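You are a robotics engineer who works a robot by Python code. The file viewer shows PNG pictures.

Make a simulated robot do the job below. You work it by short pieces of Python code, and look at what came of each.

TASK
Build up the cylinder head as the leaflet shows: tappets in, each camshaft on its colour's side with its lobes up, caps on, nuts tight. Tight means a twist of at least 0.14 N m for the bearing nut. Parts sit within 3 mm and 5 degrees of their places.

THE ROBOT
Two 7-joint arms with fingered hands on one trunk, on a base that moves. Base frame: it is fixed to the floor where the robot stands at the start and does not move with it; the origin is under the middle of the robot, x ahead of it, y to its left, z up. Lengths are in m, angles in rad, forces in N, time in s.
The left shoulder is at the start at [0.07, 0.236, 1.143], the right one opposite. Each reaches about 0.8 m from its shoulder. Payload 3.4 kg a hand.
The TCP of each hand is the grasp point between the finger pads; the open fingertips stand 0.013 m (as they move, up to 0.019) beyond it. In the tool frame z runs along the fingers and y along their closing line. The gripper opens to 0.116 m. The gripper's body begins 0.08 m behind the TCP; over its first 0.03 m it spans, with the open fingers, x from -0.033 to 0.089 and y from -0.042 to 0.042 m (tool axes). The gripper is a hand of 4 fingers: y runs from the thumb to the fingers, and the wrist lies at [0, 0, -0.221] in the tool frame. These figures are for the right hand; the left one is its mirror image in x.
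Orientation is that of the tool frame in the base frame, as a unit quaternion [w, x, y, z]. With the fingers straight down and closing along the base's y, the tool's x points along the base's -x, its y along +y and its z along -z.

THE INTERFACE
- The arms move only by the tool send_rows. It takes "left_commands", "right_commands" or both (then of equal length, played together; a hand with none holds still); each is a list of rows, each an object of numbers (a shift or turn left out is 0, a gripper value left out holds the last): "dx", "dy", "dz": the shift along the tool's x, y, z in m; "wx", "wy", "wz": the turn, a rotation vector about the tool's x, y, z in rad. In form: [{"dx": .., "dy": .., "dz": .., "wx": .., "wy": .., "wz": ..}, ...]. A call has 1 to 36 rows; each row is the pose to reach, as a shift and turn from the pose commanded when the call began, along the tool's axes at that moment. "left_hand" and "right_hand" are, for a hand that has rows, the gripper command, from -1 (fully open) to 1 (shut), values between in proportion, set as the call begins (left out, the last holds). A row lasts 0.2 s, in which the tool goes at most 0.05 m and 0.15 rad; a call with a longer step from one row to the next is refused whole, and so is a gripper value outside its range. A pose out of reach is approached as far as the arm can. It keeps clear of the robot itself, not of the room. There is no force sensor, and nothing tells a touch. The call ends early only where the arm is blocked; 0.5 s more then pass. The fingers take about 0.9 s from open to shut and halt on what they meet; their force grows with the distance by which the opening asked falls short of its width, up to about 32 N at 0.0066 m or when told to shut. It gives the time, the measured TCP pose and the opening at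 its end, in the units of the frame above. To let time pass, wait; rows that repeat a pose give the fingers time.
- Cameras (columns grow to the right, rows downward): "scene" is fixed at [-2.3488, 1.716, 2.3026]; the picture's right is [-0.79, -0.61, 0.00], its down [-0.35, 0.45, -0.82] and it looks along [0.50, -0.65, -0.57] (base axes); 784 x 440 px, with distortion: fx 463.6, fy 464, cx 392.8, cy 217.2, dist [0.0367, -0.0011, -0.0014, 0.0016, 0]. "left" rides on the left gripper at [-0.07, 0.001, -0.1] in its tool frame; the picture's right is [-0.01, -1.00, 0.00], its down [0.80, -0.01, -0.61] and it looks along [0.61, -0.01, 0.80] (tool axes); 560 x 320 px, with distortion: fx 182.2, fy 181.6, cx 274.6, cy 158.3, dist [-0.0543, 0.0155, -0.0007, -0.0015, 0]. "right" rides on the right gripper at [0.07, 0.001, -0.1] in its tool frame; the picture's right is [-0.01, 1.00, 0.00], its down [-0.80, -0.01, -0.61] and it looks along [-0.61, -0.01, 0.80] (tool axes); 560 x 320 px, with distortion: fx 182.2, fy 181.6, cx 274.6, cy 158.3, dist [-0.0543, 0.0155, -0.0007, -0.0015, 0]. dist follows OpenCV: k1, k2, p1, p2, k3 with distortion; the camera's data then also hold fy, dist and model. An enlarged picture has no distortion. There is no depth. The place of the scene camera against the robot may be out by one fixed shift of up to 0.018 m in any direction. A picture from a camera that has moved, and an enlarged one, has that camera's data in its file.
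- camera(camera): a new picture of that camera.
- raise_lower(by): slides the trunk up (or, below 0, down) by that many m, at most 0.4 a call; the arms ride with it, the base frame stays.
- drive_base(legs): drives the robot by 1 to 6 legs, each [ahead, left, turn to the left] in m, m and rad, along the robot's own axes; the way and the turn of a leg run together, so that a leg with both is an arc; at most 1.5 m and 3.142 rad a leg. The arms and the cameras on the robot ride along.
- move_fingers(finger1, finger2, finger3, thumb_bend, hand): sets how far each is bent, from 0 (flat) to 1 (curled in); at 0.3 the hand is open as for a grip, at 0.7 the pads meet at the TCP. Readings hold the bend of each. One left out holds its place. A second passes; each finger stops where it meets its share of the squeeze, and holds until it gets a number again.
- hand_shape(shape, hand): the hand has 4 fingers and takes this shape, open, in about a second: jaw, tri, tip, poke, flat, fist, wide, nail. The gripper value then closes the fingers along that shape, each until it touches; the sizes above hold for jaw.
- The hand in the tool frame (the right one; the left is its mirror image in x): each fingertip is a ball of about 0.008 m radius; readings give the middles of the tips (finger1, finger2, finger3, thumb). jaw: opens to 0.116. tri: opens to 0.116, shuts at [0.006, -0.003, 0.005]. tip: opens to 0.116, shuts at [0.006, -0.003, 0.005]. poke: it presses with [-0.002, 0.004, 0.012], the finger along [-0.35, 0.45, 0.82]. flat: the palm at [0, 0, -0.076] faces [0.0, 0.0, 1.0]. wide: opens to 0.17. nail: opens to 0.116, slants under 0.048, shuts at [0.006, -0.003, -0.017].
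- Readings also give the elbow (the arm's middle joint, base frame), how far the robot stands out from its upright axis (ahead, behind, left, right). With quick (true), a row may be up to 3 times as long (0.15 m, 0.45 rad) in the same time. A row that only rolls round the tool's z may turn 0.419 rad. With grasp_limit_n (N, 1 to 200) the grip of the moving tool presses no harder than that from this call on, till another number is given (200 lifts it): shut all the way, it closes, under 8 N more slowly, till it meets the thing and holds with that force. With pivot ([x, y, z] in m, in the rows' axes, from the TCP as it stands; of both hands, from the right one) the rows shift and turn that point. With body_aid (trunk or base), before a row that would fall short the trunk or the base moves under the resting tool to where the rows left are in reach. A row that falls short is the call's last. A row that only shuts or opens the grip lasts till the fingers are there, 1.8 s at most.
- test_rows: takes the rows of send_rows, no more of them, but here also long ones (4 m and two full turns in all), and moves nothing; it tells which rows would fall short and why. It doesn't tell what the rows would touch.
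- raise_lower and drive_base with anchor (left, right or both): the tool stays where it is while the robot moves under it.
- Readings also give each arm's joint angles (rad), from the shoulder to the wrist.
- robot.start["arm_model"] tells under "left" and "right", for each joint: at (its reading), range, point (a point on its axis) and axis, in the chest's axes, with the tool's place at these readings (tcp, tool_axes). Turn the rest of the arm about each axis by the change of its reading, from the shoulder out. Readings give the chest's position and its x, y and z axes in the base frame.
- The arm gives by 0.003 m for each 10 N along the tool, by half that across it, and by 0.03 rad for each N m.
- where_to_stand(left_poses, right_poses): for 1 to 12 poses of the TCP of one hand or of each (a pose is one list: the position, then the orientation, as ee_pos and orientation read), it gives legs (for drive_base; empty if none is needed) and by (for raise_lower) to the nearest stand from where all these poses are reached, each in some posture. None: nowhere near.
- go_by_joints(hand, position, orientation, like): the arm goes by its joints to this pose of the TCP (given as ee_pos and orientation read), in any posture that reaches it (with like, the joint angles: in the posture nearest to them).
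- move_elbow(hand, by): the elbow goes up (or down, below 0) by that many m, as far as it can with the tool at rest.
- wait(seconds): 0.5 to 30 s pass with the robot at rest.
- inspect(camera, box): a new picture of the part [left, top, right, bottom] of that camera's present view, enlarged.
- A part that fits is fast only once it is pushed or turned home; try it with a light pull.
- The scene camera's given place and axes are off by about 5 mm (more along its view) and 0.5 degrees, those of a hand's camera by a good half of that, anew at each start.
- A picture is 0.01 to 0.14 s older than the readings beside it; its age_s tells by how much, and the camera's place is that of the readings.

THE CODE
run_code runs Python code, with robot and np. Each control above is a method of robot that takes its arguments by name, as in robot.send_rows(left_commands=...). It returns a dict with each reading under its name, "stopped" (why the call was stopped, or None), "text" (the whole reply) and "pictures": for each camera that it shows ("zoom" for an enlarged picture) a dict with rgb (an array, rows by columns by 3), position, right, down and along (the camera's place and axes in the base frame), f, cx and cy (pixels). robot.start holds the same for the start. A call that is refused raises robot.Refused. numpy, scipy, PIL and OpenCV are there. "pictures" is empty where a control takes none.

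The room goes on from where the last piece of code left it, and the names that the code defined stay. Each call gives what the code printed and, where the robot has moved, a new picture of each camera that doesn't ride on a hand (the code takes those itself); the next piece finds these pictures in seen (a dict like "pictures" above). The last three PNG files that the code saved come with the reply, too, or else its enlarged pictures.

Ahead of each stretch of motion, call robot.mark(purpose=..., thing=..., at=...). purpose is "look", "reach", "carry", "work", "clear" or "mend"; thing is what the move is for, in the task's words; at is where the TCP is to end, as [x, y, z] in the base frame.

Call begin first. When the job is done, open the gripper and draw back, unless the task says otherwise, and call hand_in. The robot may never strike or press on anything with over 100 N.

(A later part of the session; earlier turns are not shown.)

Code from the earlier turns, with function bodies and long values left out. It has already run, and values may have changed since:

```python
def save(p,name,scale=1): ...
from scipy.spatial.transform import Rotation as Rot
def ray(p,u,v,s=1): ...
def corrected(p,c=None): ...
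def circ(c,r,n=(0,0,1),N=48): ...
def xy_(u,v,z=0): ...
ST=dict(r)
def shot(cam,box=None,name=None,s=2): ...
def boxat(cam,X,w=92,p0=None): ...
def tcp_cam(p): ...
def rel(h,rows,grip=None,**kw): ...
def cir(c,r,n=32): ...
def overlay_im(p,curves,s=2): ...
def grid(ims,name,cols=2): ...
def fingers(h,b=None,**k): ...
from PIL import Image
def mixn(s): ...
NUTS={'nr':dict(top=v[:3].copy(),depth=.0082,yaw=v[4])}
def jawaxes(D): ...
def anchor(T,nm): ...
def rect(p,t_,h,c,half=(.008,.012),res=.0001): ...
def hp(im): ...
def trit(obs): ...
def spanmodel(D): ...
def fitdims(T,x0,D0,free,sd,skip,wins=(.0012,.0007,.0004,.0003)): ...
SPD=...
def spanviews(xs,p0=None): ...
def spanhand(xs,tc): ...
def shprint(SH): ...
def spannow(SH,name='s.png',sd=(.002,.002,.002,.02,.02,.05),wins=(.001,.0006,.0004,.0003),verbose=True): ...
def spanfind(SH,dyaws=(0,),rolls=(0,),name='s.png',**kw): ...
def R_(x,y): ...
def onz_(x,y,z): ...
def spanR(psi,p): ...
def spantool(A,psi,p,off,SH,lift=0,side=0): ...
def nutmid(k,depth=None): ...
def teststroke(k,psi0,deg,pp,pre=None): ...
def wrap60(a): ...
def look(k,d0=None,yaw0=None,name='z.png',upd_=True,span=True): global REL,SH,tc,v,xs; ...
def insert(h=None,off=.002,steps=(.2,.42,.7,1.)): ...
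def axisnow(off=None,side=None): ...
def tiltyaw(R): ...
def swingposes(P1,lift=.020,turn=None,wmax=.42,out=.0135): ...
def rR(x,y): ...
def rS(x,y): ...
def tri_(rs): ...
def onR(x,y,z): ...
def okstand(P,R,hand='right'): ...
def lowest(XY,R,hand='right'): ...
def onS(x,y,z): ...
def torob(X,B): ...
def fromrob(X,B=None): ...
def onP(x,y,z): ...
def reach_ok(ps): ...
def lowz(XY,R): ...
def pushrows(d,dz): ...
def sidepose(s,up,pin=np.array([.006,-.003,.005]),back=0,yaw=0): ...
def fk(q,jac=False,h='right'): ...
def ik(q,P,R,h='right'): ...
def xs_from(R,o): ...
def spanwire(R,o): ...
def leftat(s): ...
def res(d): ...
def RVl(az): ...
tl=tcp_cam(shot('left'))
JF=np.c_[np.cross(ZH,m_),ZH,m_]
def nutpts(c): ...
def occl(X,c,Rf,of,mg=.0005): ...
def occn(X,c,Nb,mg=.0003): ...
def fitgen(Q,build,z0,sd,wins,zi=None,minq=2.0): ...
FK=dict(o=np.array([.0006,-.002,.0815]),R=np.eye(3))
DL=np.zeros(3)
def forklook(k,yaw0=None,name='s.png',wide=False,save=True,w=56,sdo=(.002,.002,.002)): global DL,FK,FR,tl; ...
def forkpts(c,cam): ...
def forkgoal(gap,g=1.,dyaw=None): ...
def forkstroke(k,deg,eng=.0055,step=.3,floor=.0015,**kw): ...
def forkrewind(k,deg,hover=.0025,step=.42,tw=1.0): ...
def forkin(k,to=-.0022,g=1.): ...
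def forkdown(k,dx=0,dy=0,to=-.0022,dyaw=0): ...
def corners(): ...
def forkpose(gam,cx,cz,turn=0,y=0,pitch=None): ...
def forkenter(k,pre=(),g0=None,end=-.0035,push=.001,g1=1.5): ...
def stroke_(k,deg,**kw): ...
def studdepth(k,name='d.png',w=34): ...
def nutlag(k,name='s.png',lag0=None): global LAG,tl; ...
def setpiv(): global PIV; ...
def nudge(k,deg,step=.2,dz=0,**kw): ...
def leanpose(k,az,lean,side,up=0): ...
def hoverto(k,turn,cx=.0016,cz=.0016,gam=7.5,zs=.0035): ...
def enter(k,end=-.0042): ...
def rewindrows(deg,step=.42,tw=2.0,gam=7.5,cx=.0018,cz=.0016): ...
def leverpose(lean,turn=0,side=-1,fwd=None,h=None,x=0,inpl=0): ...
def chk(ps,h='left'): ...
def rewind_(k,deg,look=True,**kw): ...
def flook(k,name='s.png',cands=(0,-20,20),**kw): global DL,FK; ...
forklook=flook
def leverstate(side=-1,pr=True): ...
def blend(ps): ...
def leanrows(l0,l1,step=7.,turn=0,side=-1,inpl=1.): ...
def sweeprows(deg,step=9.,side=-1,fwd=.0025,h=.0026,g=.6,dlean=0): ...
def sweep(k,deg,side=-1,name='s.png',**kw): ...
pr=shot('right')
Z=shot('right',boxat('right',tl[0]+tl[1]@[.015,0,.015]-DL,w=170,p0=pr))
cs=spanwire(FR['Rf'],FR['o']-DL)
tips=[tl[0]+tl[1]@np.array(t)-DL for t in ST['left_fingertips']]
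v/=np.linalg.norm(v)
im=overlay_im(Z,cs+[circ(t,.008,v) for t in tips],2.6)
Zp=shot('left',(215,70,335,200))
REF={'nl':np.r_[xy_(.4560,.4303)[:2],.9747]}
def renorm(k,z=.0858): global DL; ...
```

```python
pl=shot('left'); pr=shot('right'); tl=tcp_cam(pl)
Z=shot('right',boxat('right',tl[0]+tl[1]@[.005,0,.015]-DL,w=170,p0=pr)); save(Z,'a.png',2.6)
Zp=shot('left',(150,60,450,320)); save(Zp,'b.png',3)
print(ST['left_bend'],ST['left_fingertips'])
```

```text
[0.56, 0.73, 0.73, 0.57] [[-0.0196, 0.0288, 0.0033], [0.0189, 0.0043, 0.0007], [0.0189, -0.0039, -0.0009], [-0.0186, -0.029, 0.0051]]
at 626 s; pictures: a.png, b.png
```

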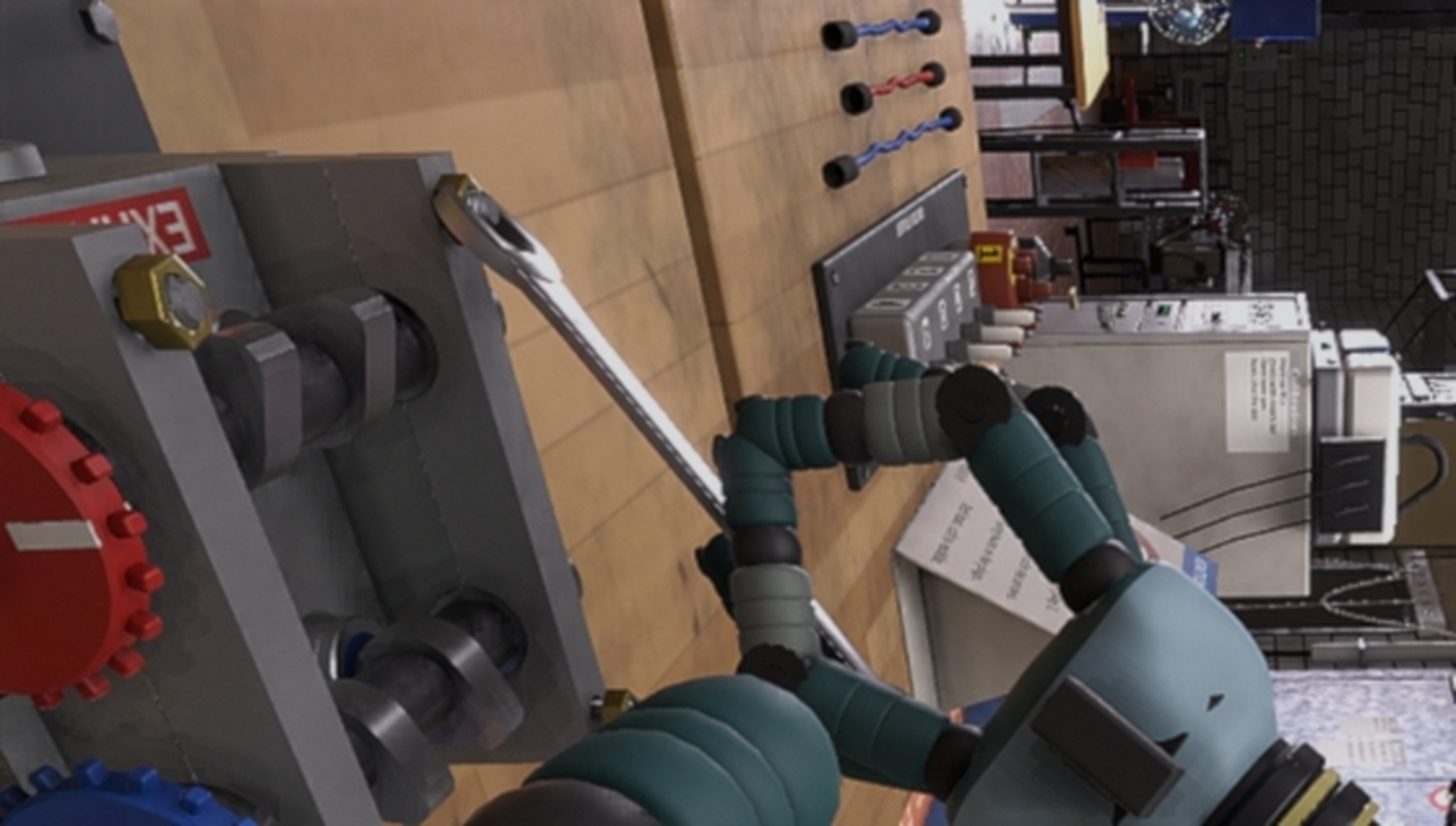

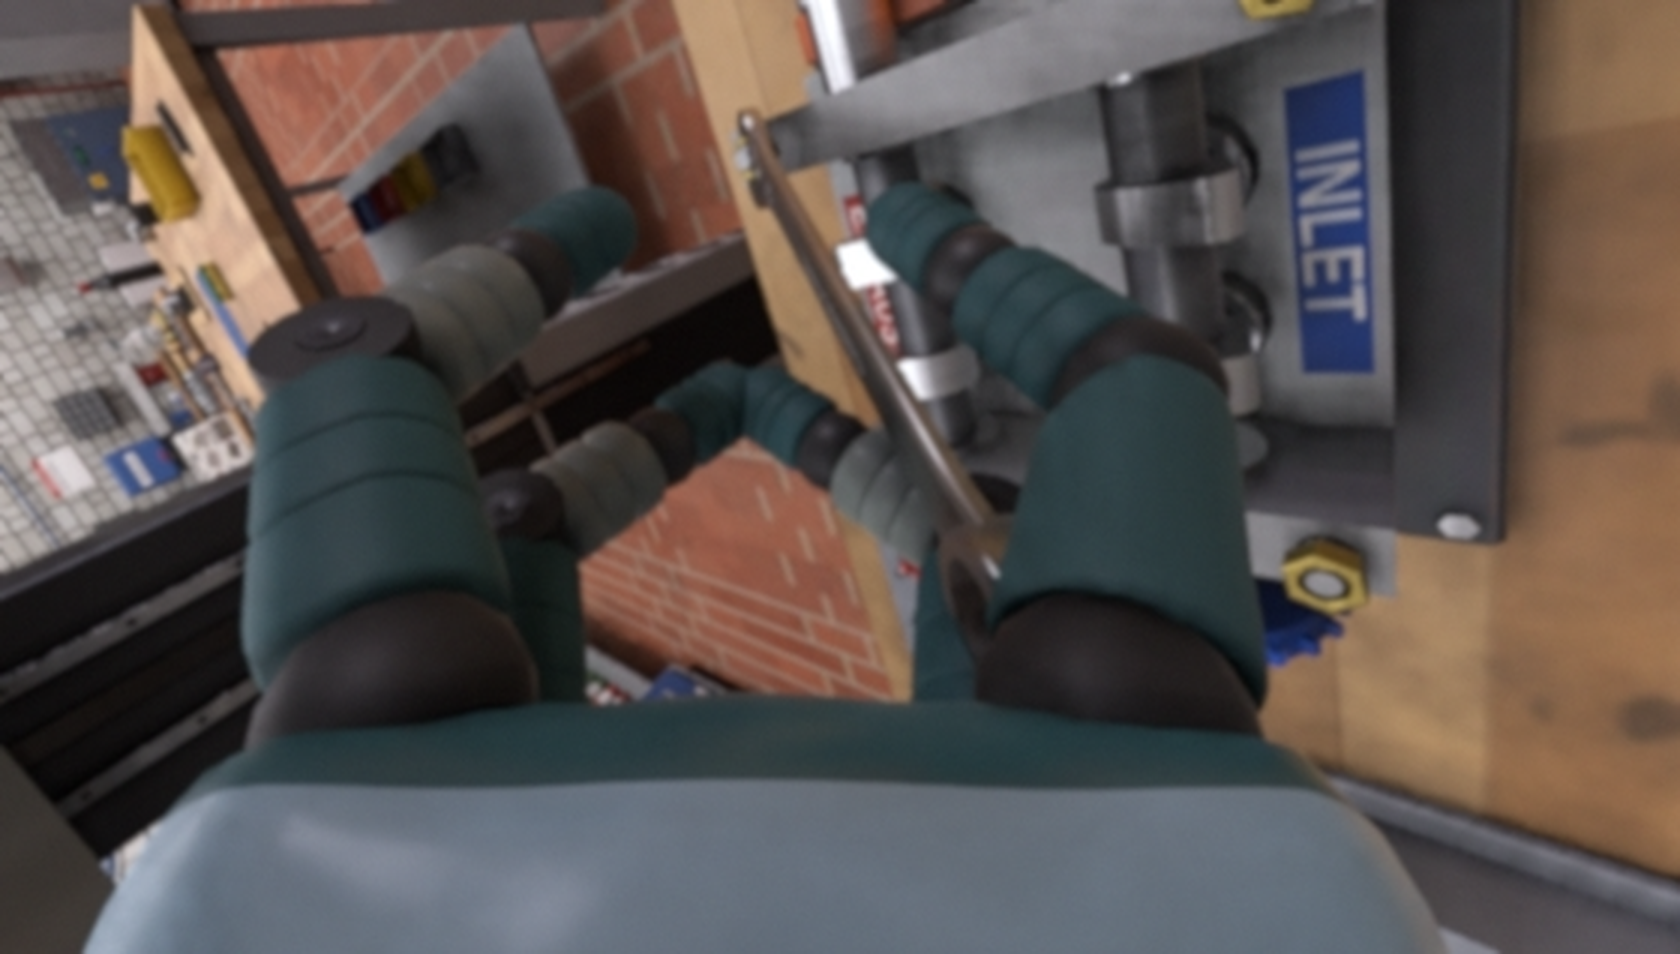

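```python
print(JF)
def fwire(Rf,o):
    M=spanmodel(SPD); cs=[M[a][0]@JF for a in M if not a.startswith('ring')]
    for z in (.004,-.004): c=cir((SPD['L'],SPD['yo'],z),SPD['ro'],30)[0]; cs.append(np.vstack([c,c[:1]])@JF)
    return [c@Rf.T+o for c in cs]
def showspan(oh,Rh,dl,name='a.png'):
    o=tl[0]+tl[1]@oh; Rf=tl[1]@Rh
    a=overlay_im(ZRw,fwire(Rf,o-dl),1.6); b=overlay_im(ZLw,fwire(Rf,o),1.6); Image.fromarray(np.vstack([a[:, :min(a.shape[1],b.shape[1])],b[:, :min(a.shape[1],b.shape[1])]]) if False else np.hstack([a[:min(len(a),len(b))],b[:min(len(a),len(b))]])).save(name)
ZRw=shot('right',boxat('right',tl[0]+tl[1]@[.005,-.01,.03]-DL,w=130,p0=pr)); ZLw=shot('left',(200,70,410,190))
oh=np.array([.002,-.003,.089]); Rh=Rot.from_rotvec(np.radians([-7,0,0])).as_matrix()@Rot.from_rotvec(np.radians([0,10,0])).as_matrix()@Rot.from_rotvec(np.radians([0,0,-10])).as_matrix()
showspan(oh,Rh,DL)
```

```text
[[ 0.2673  0.     -0.9636]
 [-0.9636  0.     -0.2673]
 [ 0.      1.      0.    ]]
at 626 s; pictures: a.png
```

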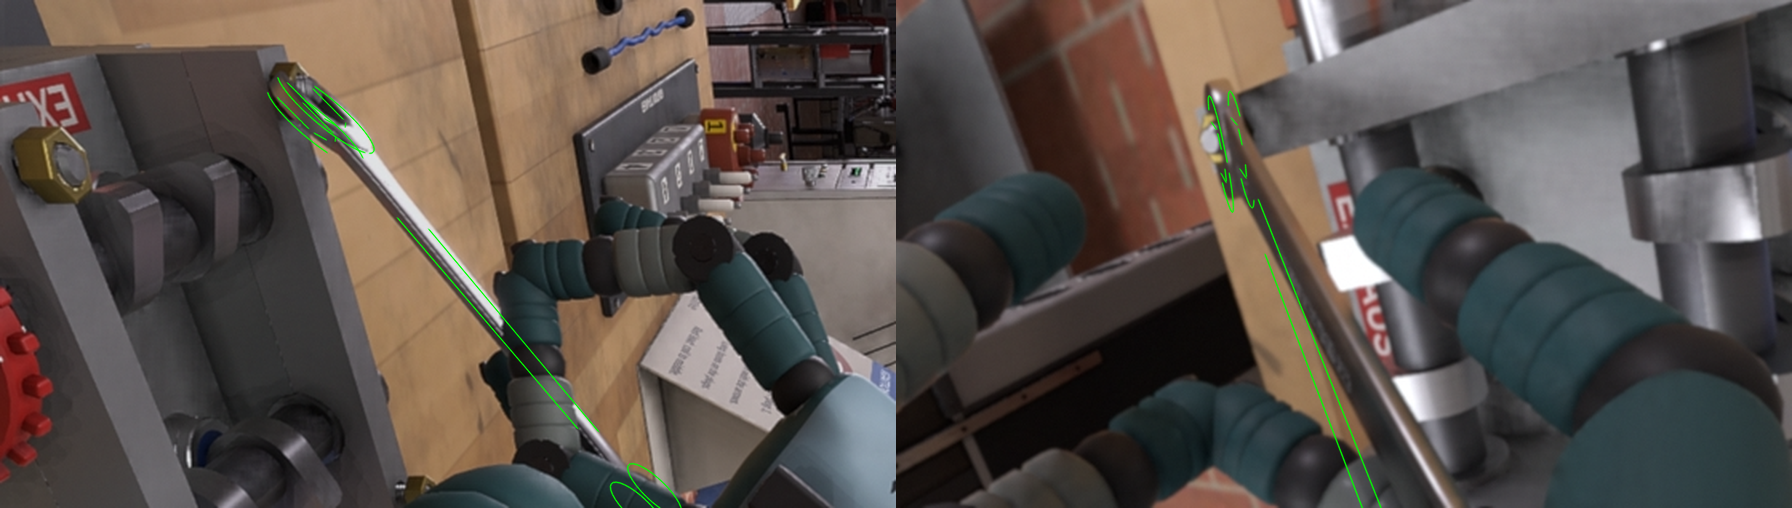

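```python
ZL1=shot('left',(255,80,375,200)); ZL2=shot('left',(280,150,400,270)); ZR1=shot('right',boxat('right',tl[0]+tl[1]@[.005,-.01,.055]-DL,w=75,p0=pr)); ZR2=shot('right',boxat('right',tl[0]+tl[1]@[.005,-.02,-.02]-DL,w=80,p0=pr))
VW=[ZL1,ZL2,ZR1,ZR2]
def show4(oh,Rh,dl,name='a.png',extra=()):
    o=tl[0]+tl[1]@oh; Rf=tl[1]@Rh; ims=[]
    for Z in VW:
        d=dl if Z['cam']=='right' else 0*dl; im=overlay_im(Z,fwire(Rf,o-d)+[(np.array(c)@tl[1].T+tl[0]-d,(255,0,255)) for c in extra],1.5); c=np.zeros((480,840,3),np.uint8); c[:im.shape[0],:im.shape[1]]=im[:480,:840]; ims.append(c)
    Image.fromarray(np.vstack([np.hstack(ims[:2]),np.hstack(ims[2:])])).save(name)
def RH_(a,b,c): return Rot.from_rotvec(np.radians([a,0,0])).as_matrix()@Rot.from_rotvec(np.radians([0,b,0])).as_matrix()@Rot.from_rotvec(np.radians([0,0,c])).as_matrix()
def hl(Z,pts,s,dl):
    q=corrected(Z); rs=[ray(q,u,v,s) for u,v in pts]; o=tl[1].T@(rs[0][0]+dl-tl[0]); D=np.array([tl[1].T@r[1] for r in rs]); n=np.linalg.svd(D)[2][-1]; return n,n@o
n1,c1=hl(ZRw,[(350,160),(495,322),(590,428)],1.6,DL); n2,c2=hl(ZLw,[(366,195),(434,330),(529,490)],1.6,0*DL)
for z in (.08,.04,0,-.06): print(z,np.round(np.linalg.solve(np.array([n1[:2],n2[:2]]),[c1-n1[2]*z,c2-n2[2]*z])*1e3,1))
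print([Z['rgb'].shape for Z in VW])
show4(np.array([0,-.003,.088]),RH_(-9,12,-10),DL)
```

```text
0.08 [ 1.8 -6.2]
0.04 [  0.  -12.8]
0 [ -1.8 -19.4]
-0.06 [ -4.4 -29.4]
[(318, 560, 3), (318, 560, 3), (318, 560, 3), (318, 560, 3)]
at 626 s; pictures: a.png
```

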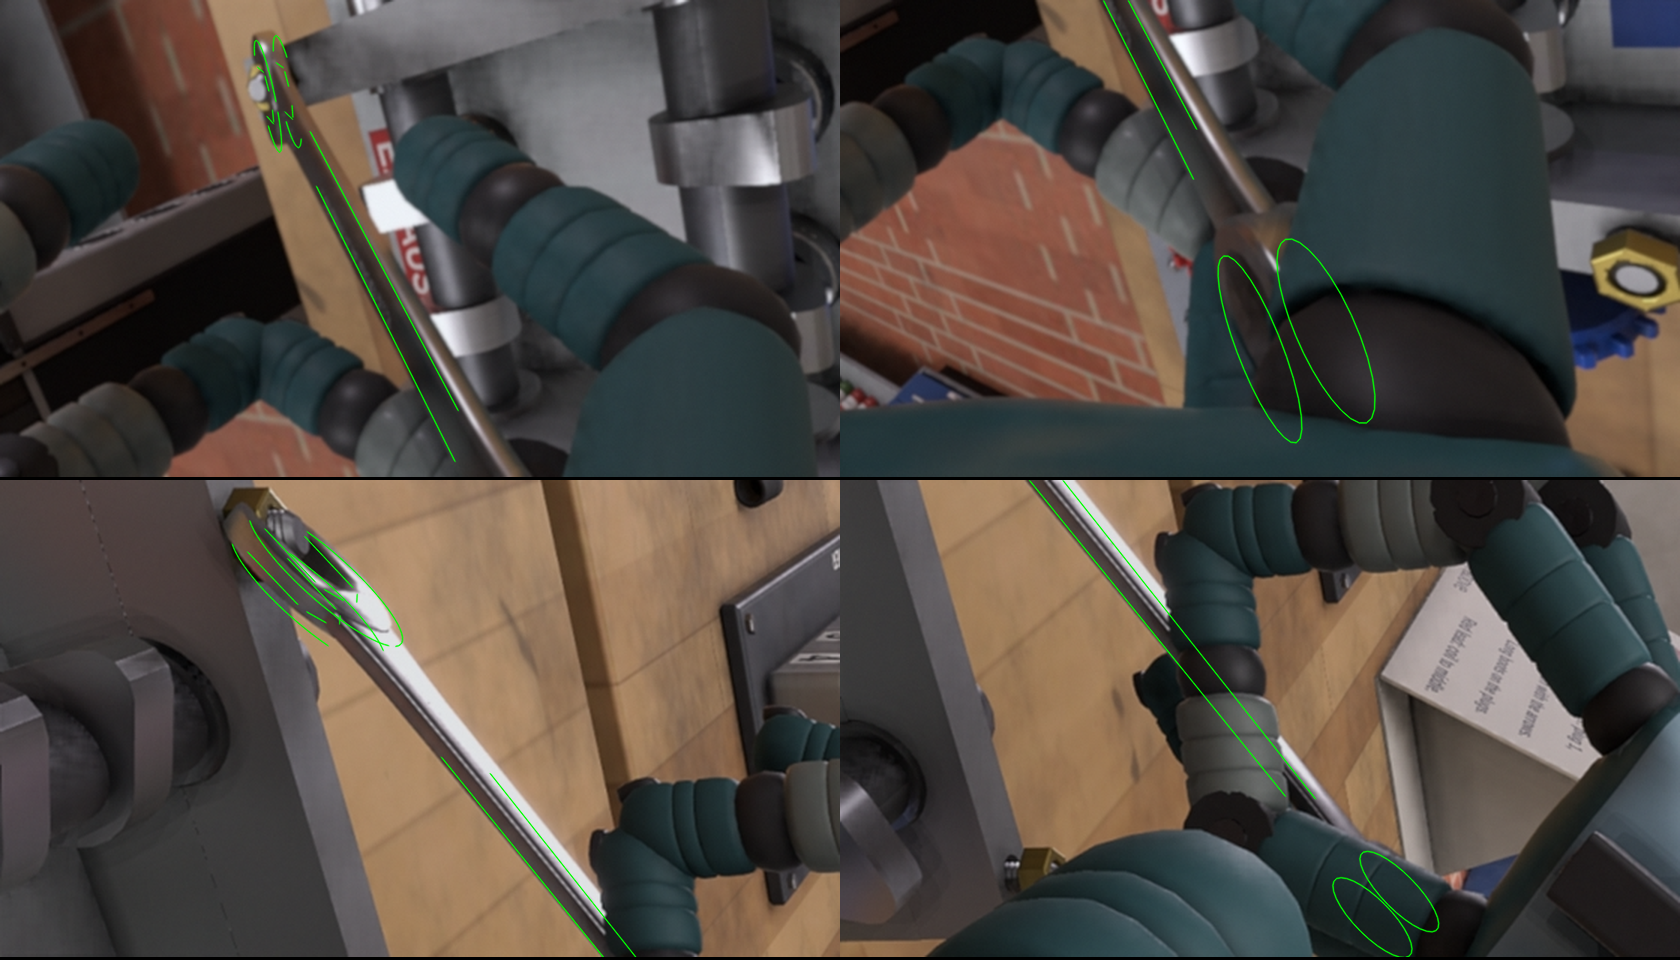

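```python
robot.mark(purpose='mend',thing='spanner',at=ST['left_ee_pos'])
fingers('left',finger2=.67,finger3=.54)
def views(c1=(.005,-.01,.055),c2=(.005,-.02,-.02),L1=(255,80,375,200),L2=(280,150,400,270)):
    global VW,tl,pl,pr
    pl=shot('left'); pr=shot('right'); tl=tcp_cam(pl)
    VW=[shot('left',L1),shot('left',L2),shot('right',boxat('right',tl[0]+tl[1]@c1-DL,w=75,p0=pr)),shot('right',boxat('right',tl[0]+tl[1]@c2-DL,w=80,p0=pr))]
views()
SO,SR=np.array([.0005,-.0025,.090]),RH_(-8,14,-10)
show4(SO,SR,DL)
```

```text
left [0.56, 0.67, 0.58, 0.54] [[-0.0196, 0.0288, 0.0033], [0.0195, 0.0117, 0.0043], [0.0189, -0.0252, 0.0025], [-0.0181, -0.0308, 0.0036]] 0.0432 626.8
at 627 s; pictures: scene, a.png
```

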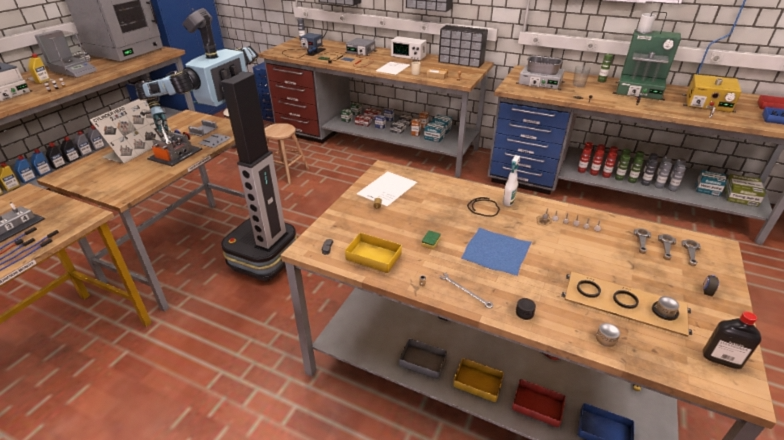

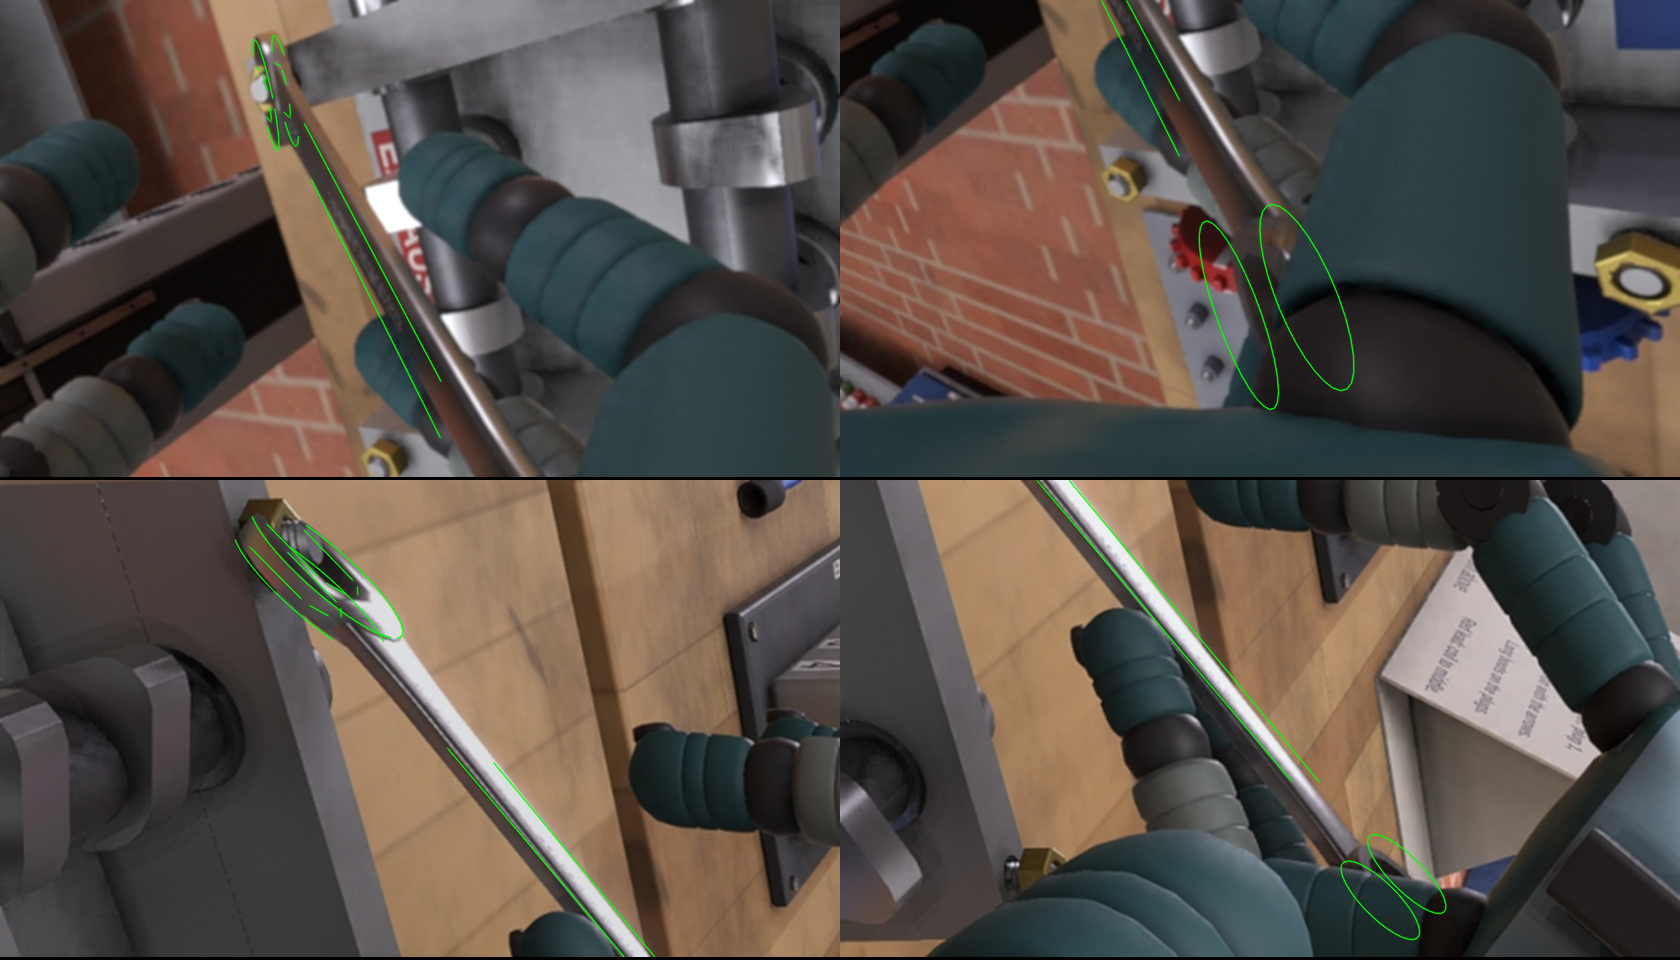

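```python
fingers('left',finger3=.50)
views()
SO,SR=np.array([.0005,-.0025,.090]),RH_(-9,14,-10)
show4(SO,SR,DL); print(SO+SR@(np.array([SPD['L'],SPD['yo'],0])@JF), SO+SR@(np.array([.088,SPD['yo'],0])@JF))
```

```text
left [0.56, 0.67, 0.48, 0.57] [[-0.0196, 0.0288, 0.0033], [0.0195, 0.0117, 0.0043], [0.0183, -0.0413, 0.0019], [-0.0208, -0.0244, 0.0024]] 0.0376 629.1
[ 0.0012 -0.0325 -0.0574] [-0.0002 -0.0198  0.0037]
at 629 s; pictures: scene, a.png
```

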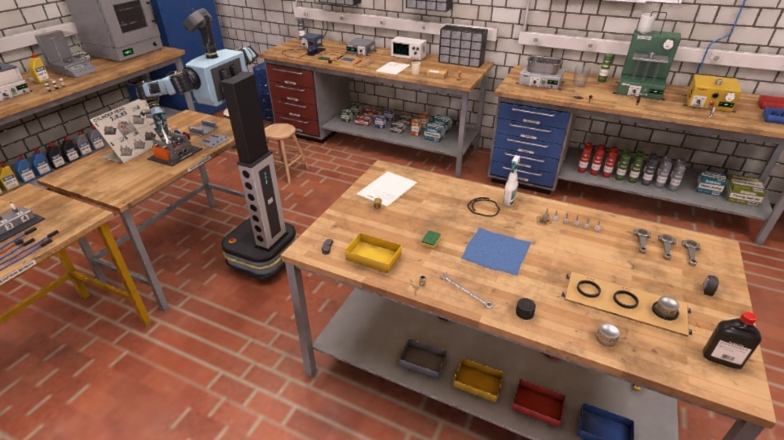

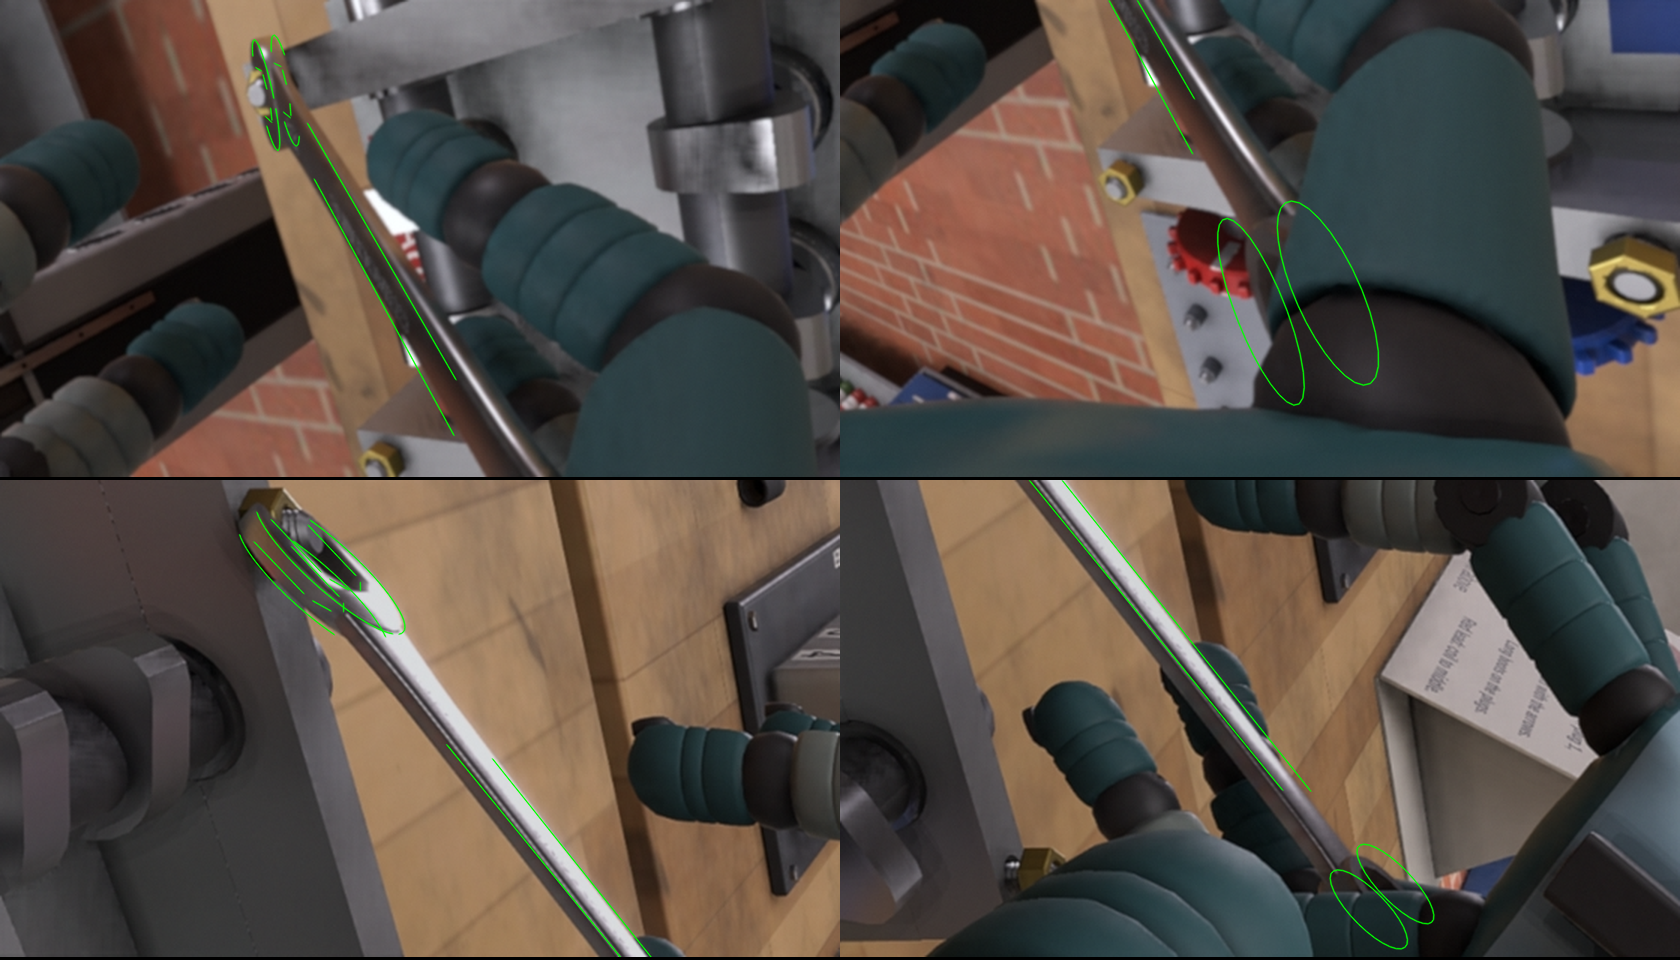

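```python
pl=shot('left'); pr=shot('right'); tl=tcp_cam(pl)
A=shot('right',boxat('right',tl[0]+tl[1]@[0,-.03,-.05]-DL,w=50,p0=pr)); B=shot('left',(330,170,430,260)); C=shot('right',boxat('right',FR['Nb']+[0,0,.008],w=36,p0=pr)); D=shot('left',(250,85,310,125))
grid([np.array(Image.fromarray(np.clip((a['rgb']/255.)**.7*255,0,255).astype(np.uint8)).resize((840,477),Image.LANCZOS)) for a in (A,B,C,D)],'a.png')
r=robot.camera(camera='left'); print(r.get('left_fingertips'),r.get('time_s'))
```

```text
None None
at 629 s; pictures: a.png
```

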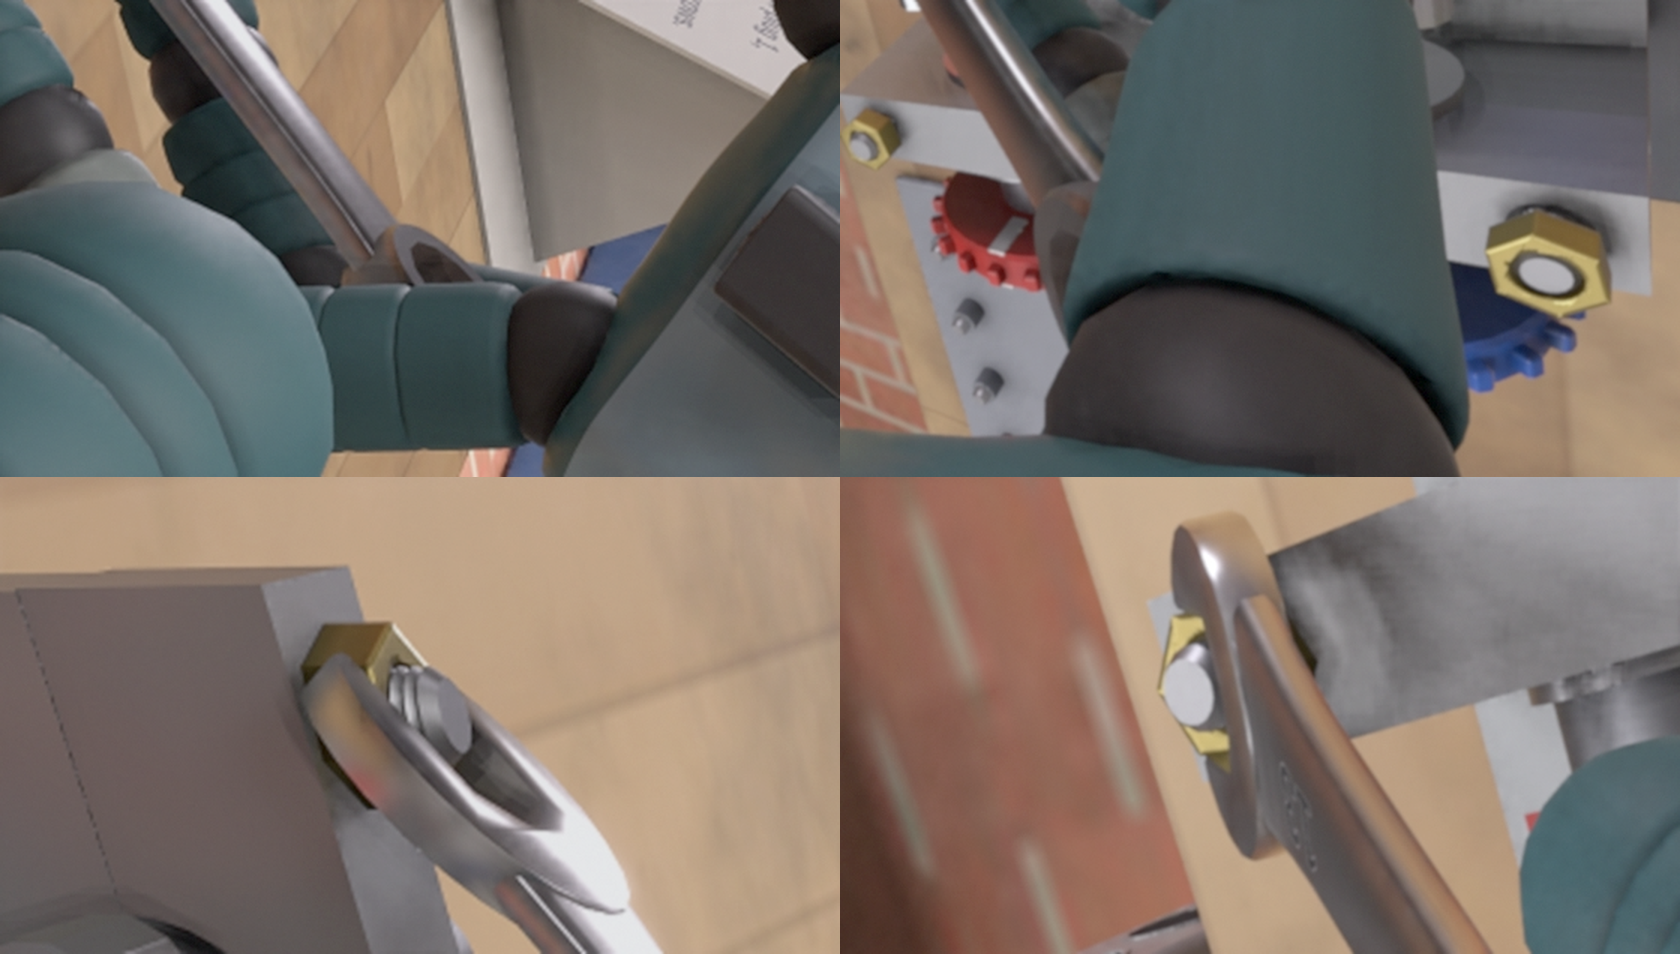

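```python
piv=[0,-.034,-.0575]; al=np.radians(-18.3)
rows=[(0,0,0,0,al*s,0) for s in (.12,.36,.64,.88,1)]
r=robot.test_rows(left_commands=[dict(wy=float(a[4])) for a in rows],pivot=piv); print(r['text'][:300])
if r['text'].startswith('every row'):
    robot.mark(purpose='mend',thing='spanner',at=[float(a) for a in tl[0]+tl[1]@[-.018,0,-.003]])
    rel('left',rows,pivot=piv); print(ST['time_s'],ST['left_fingertips'],ST['left_joint angles'])
    Ry=Rot.from_rotvec([0,-al,0]).as_matrix(); SR0=RH_(-9.8,14,-10); SO=piv+Ry@(SO-piv); SR=Ry@SR0
    views(c1=(.035,-.01,.055),c2=(.012,-.02,-.02),L1=(255,120,375,240)); show4(SO,SR,DL)
```

```text
every row is in reach
left fingertips at the last pose, as now bent (base frame): [[0.393, 0.543, 1.08], [0.39, 0.508, 1.058], [0.43, 0.498, 1.025], [0.434, 0.536, 1.047]]
630.9 [[-0.0196, 0.0288, 0.0033], [0.0195, 0.0117, 0.0043], [0.019, -0.0338, 0.0029], [-0.0208, -0.0244, 0.0024]] [1.339, 0.091, -1.951, 0.976, -1.611, 1.899, 0.342]
at 631 s; pictures: scene, a.png
```

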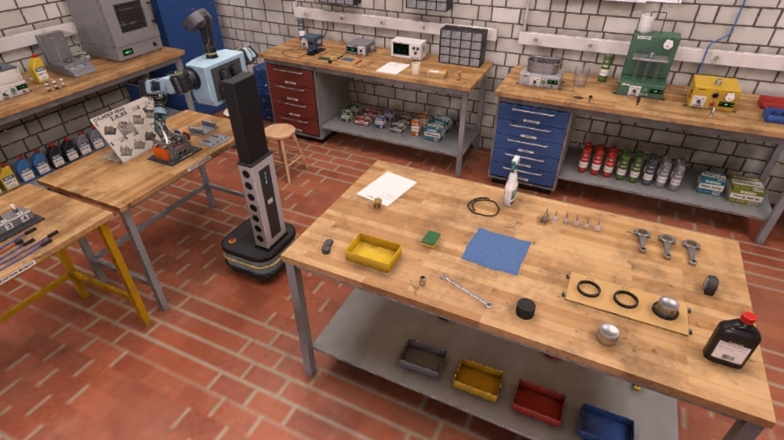

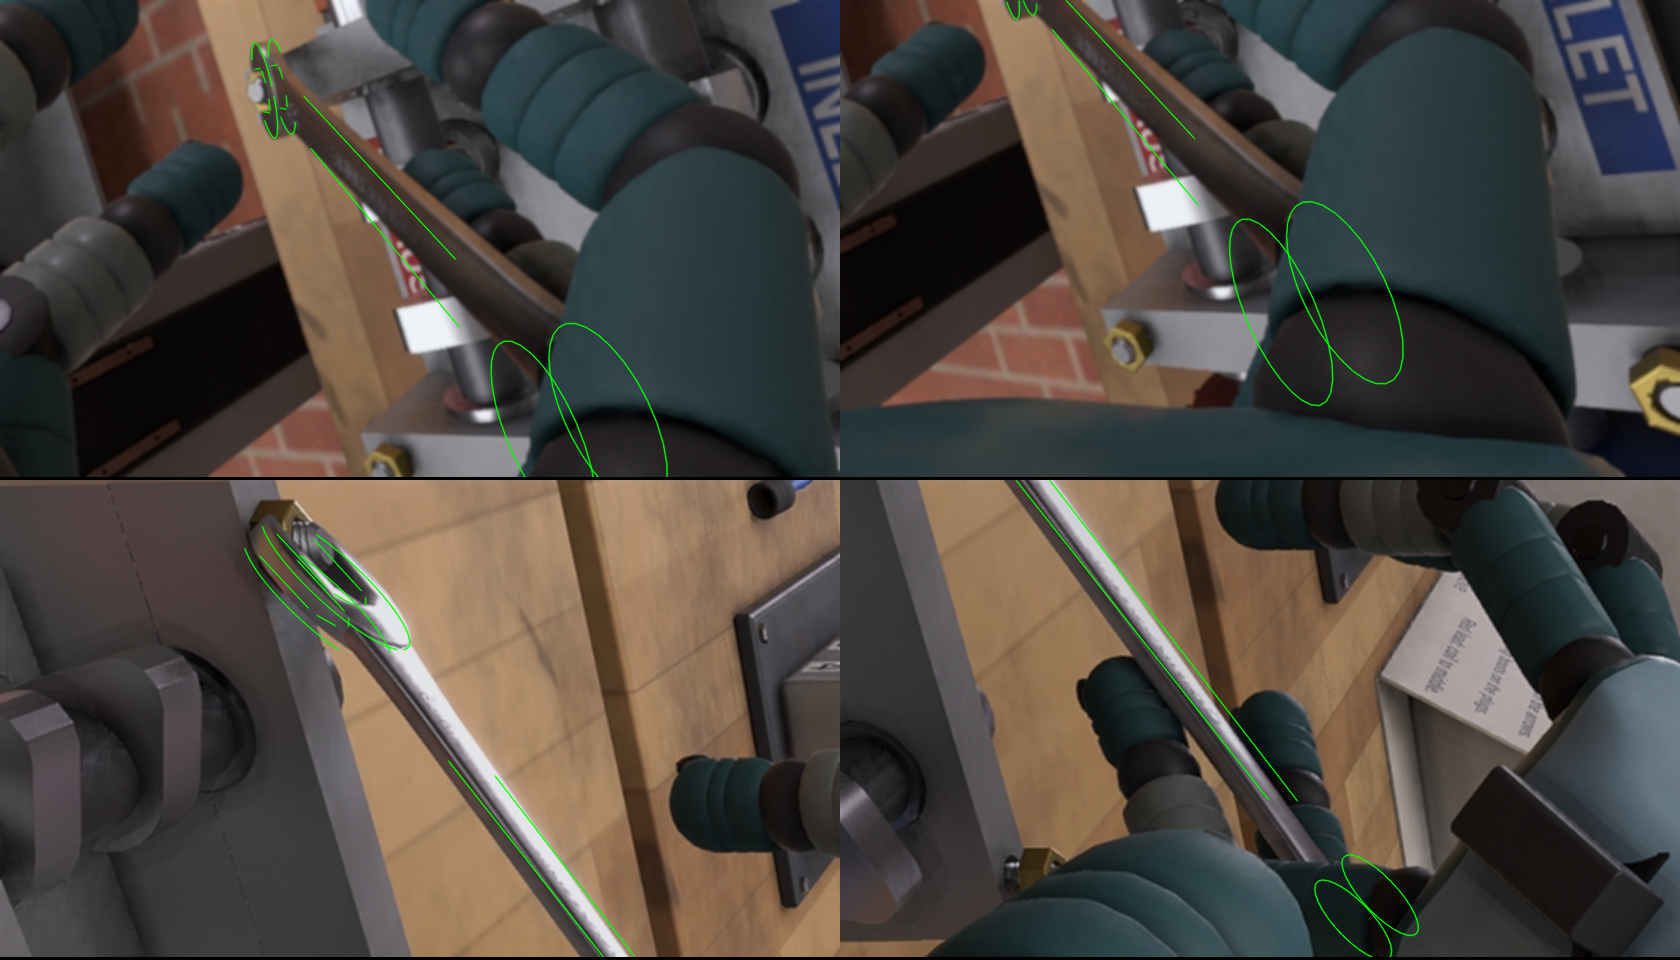

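```python
def hline(Zr,pr_,Zl,pl_,s=1.5,dl=None):
    n1,c1=hl(Zr,pr_,s,DL if dl is None else dl); n2,c2=hl(Zl,pl_,s,0*DL)
    for z in (.08,.04,.003,-.057): print(z,np.round(np.linalg.solve(np.array([n1[:2],n2[:2]]),[c1-n1[2]*z,c2-n2[2]*z])*1e3,1))
hline(VW[3],[(182,5),(310,176),(450,355)],VW[0],[(330,142),(420,230),(510,317)])
tips=[np.array(t) for t in ST['left_fingertips']]
def tipcirc(Z):
    c=tl[1].T@(np.array(corrected(Z)['position'])+(DL if Z['cam']=='right' else 0)-tl[0]); return [circ(t,.008,(c-t)/np.linalg.norm(c-t)) for t in tips]
A=shot('right',boxat('right',tl[0]+tl[1]@[.019,-.02,-.005]-DL,w=50,p0=pr)); B=shot('left',(275,140,365,200))
ims=[overlay_im(Z,[c@tl[1].T+tl[0]-(DL if Z['cam']=='right' else 0) for c in tipcirc(Z)],1.5)[:470] for Z in (A,B)]; Image.fromarray(np.hstack(ims)).save('a.png'); print(DL)
```

```text
0.08 [46.  -4.1]
0.04 [ 32.5 -14.2]
0.003 [ 20.1 -23.5]
-0.057 [ -0.  -38.6]
[-0.0024 -0.0037 -0.0016]
at 631 s; pictures: a.png
```

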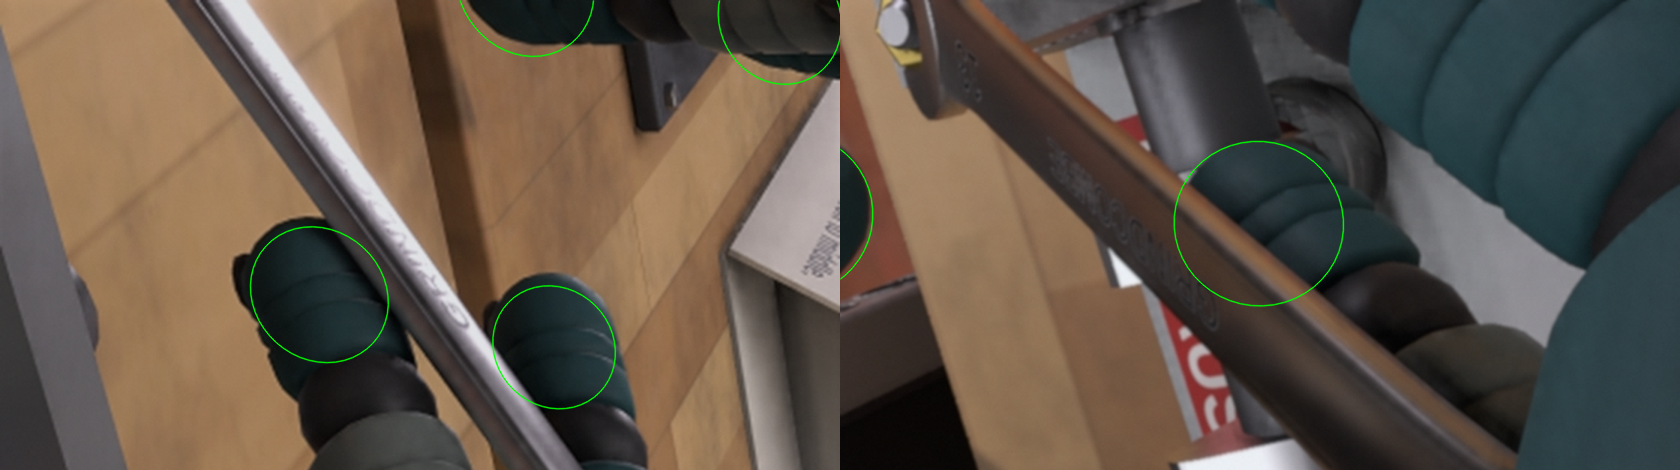

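```python
fingers('left',finger3=.60,finger2=.70)
views(c1=(.035,-.01,.055),c2=(.012,-.02,-.02),L1=(255,120,375,240)); show4(SO,SR,DL)
```

```text
left [0.56, 0.7, 0.54, 0.57] [[-0.0196, 0.0288, 0.0033], [0.0193, 0.0084, 0.0046], [0.0194, -0.0304, 0.0061], [-0.0208, -0.0244, 0.0024]] 0.0373 631.8
at 632 s; pictures: scene, a.png
```

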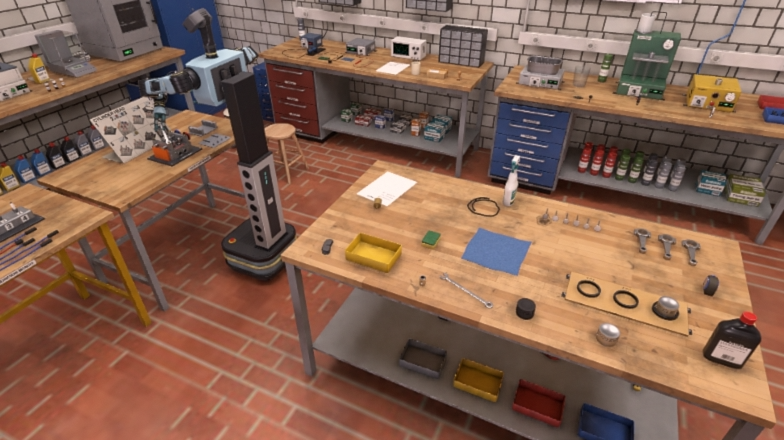

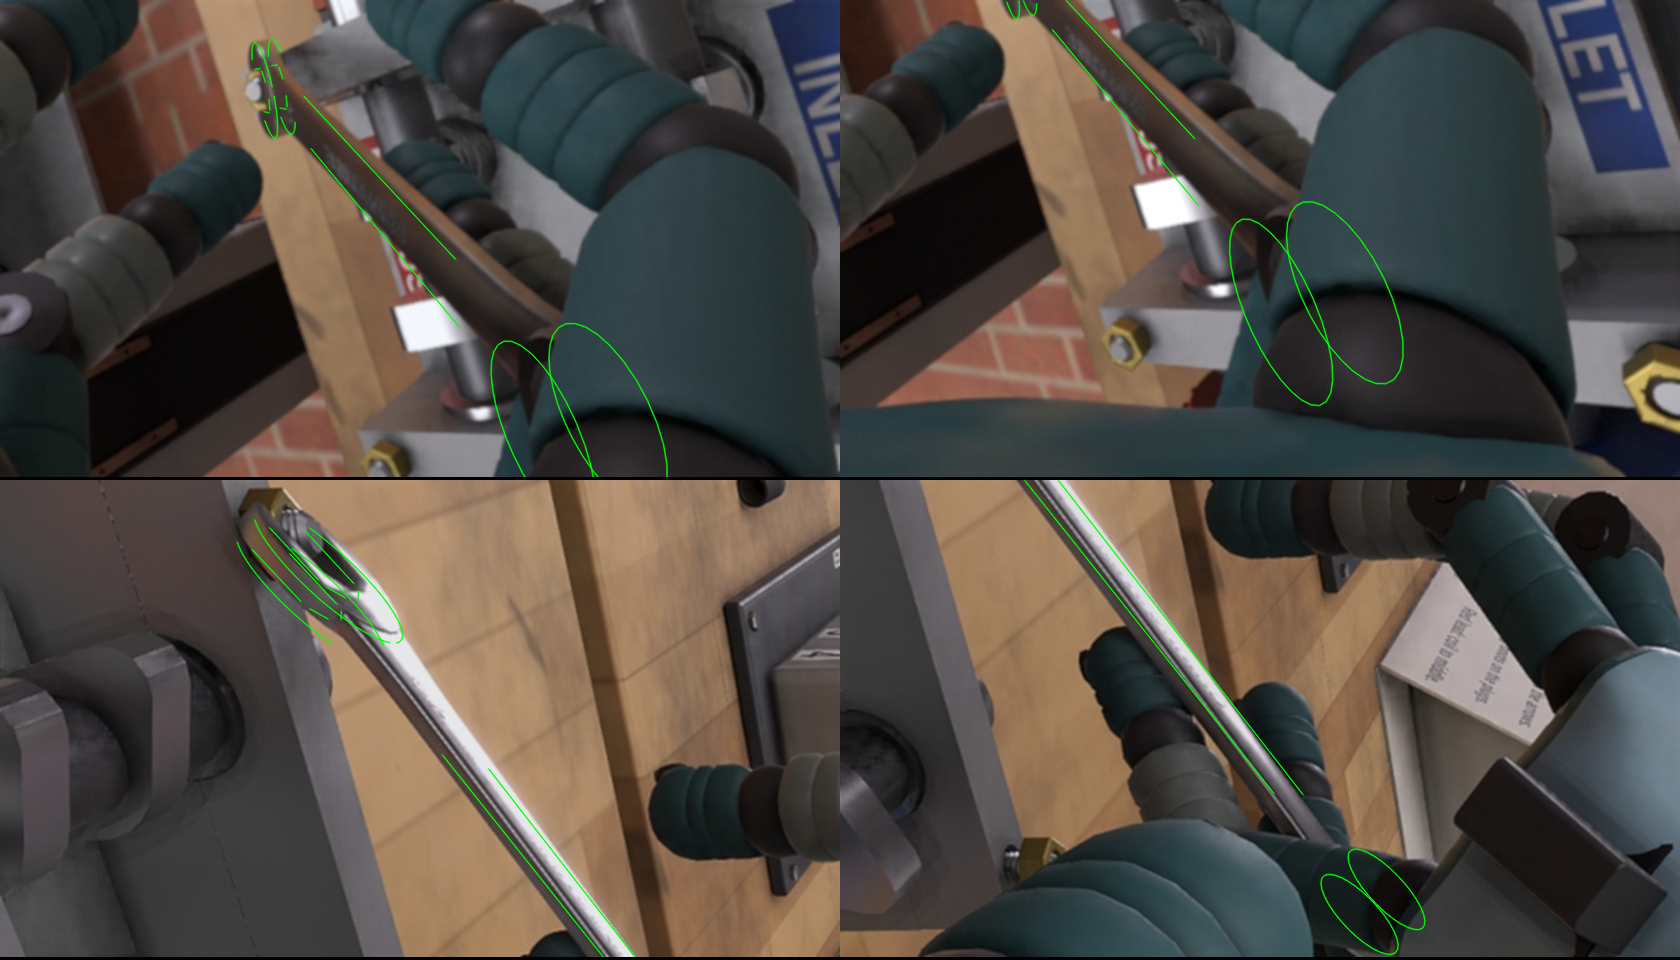

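```python
r=fingers('left',finger3=.62); print(r['text'][:200])
views(c1=(.035,-.01,.055),c2=(.012,-.02,-.02),L1=(255,120,375,240)); show4(SO,SR,DL)
```

```text
left [0.56, 0.7, 0.59, 0.57] [[-0.0196, 0.0288, 0.0033], [0.0193, 0.0084, 0.0046], [0.0188, -0.024, 0.0057], [-0.0215, -0.0231, 0.0021]] 0.0365 632.8
time_s: 632.8
left_ee_pos: [0.4088, 0.5205, 1.0565]
left_orientation: [-0.072, -0.529, 0.756, 0.38]
left_opening: 0.0365
left_shape: fingers
left_bend: [0.56, 0.7, 0.59, 0.57]
left_fingertips: [[-0.01
at 633 s; pictures: scene, a.png
```

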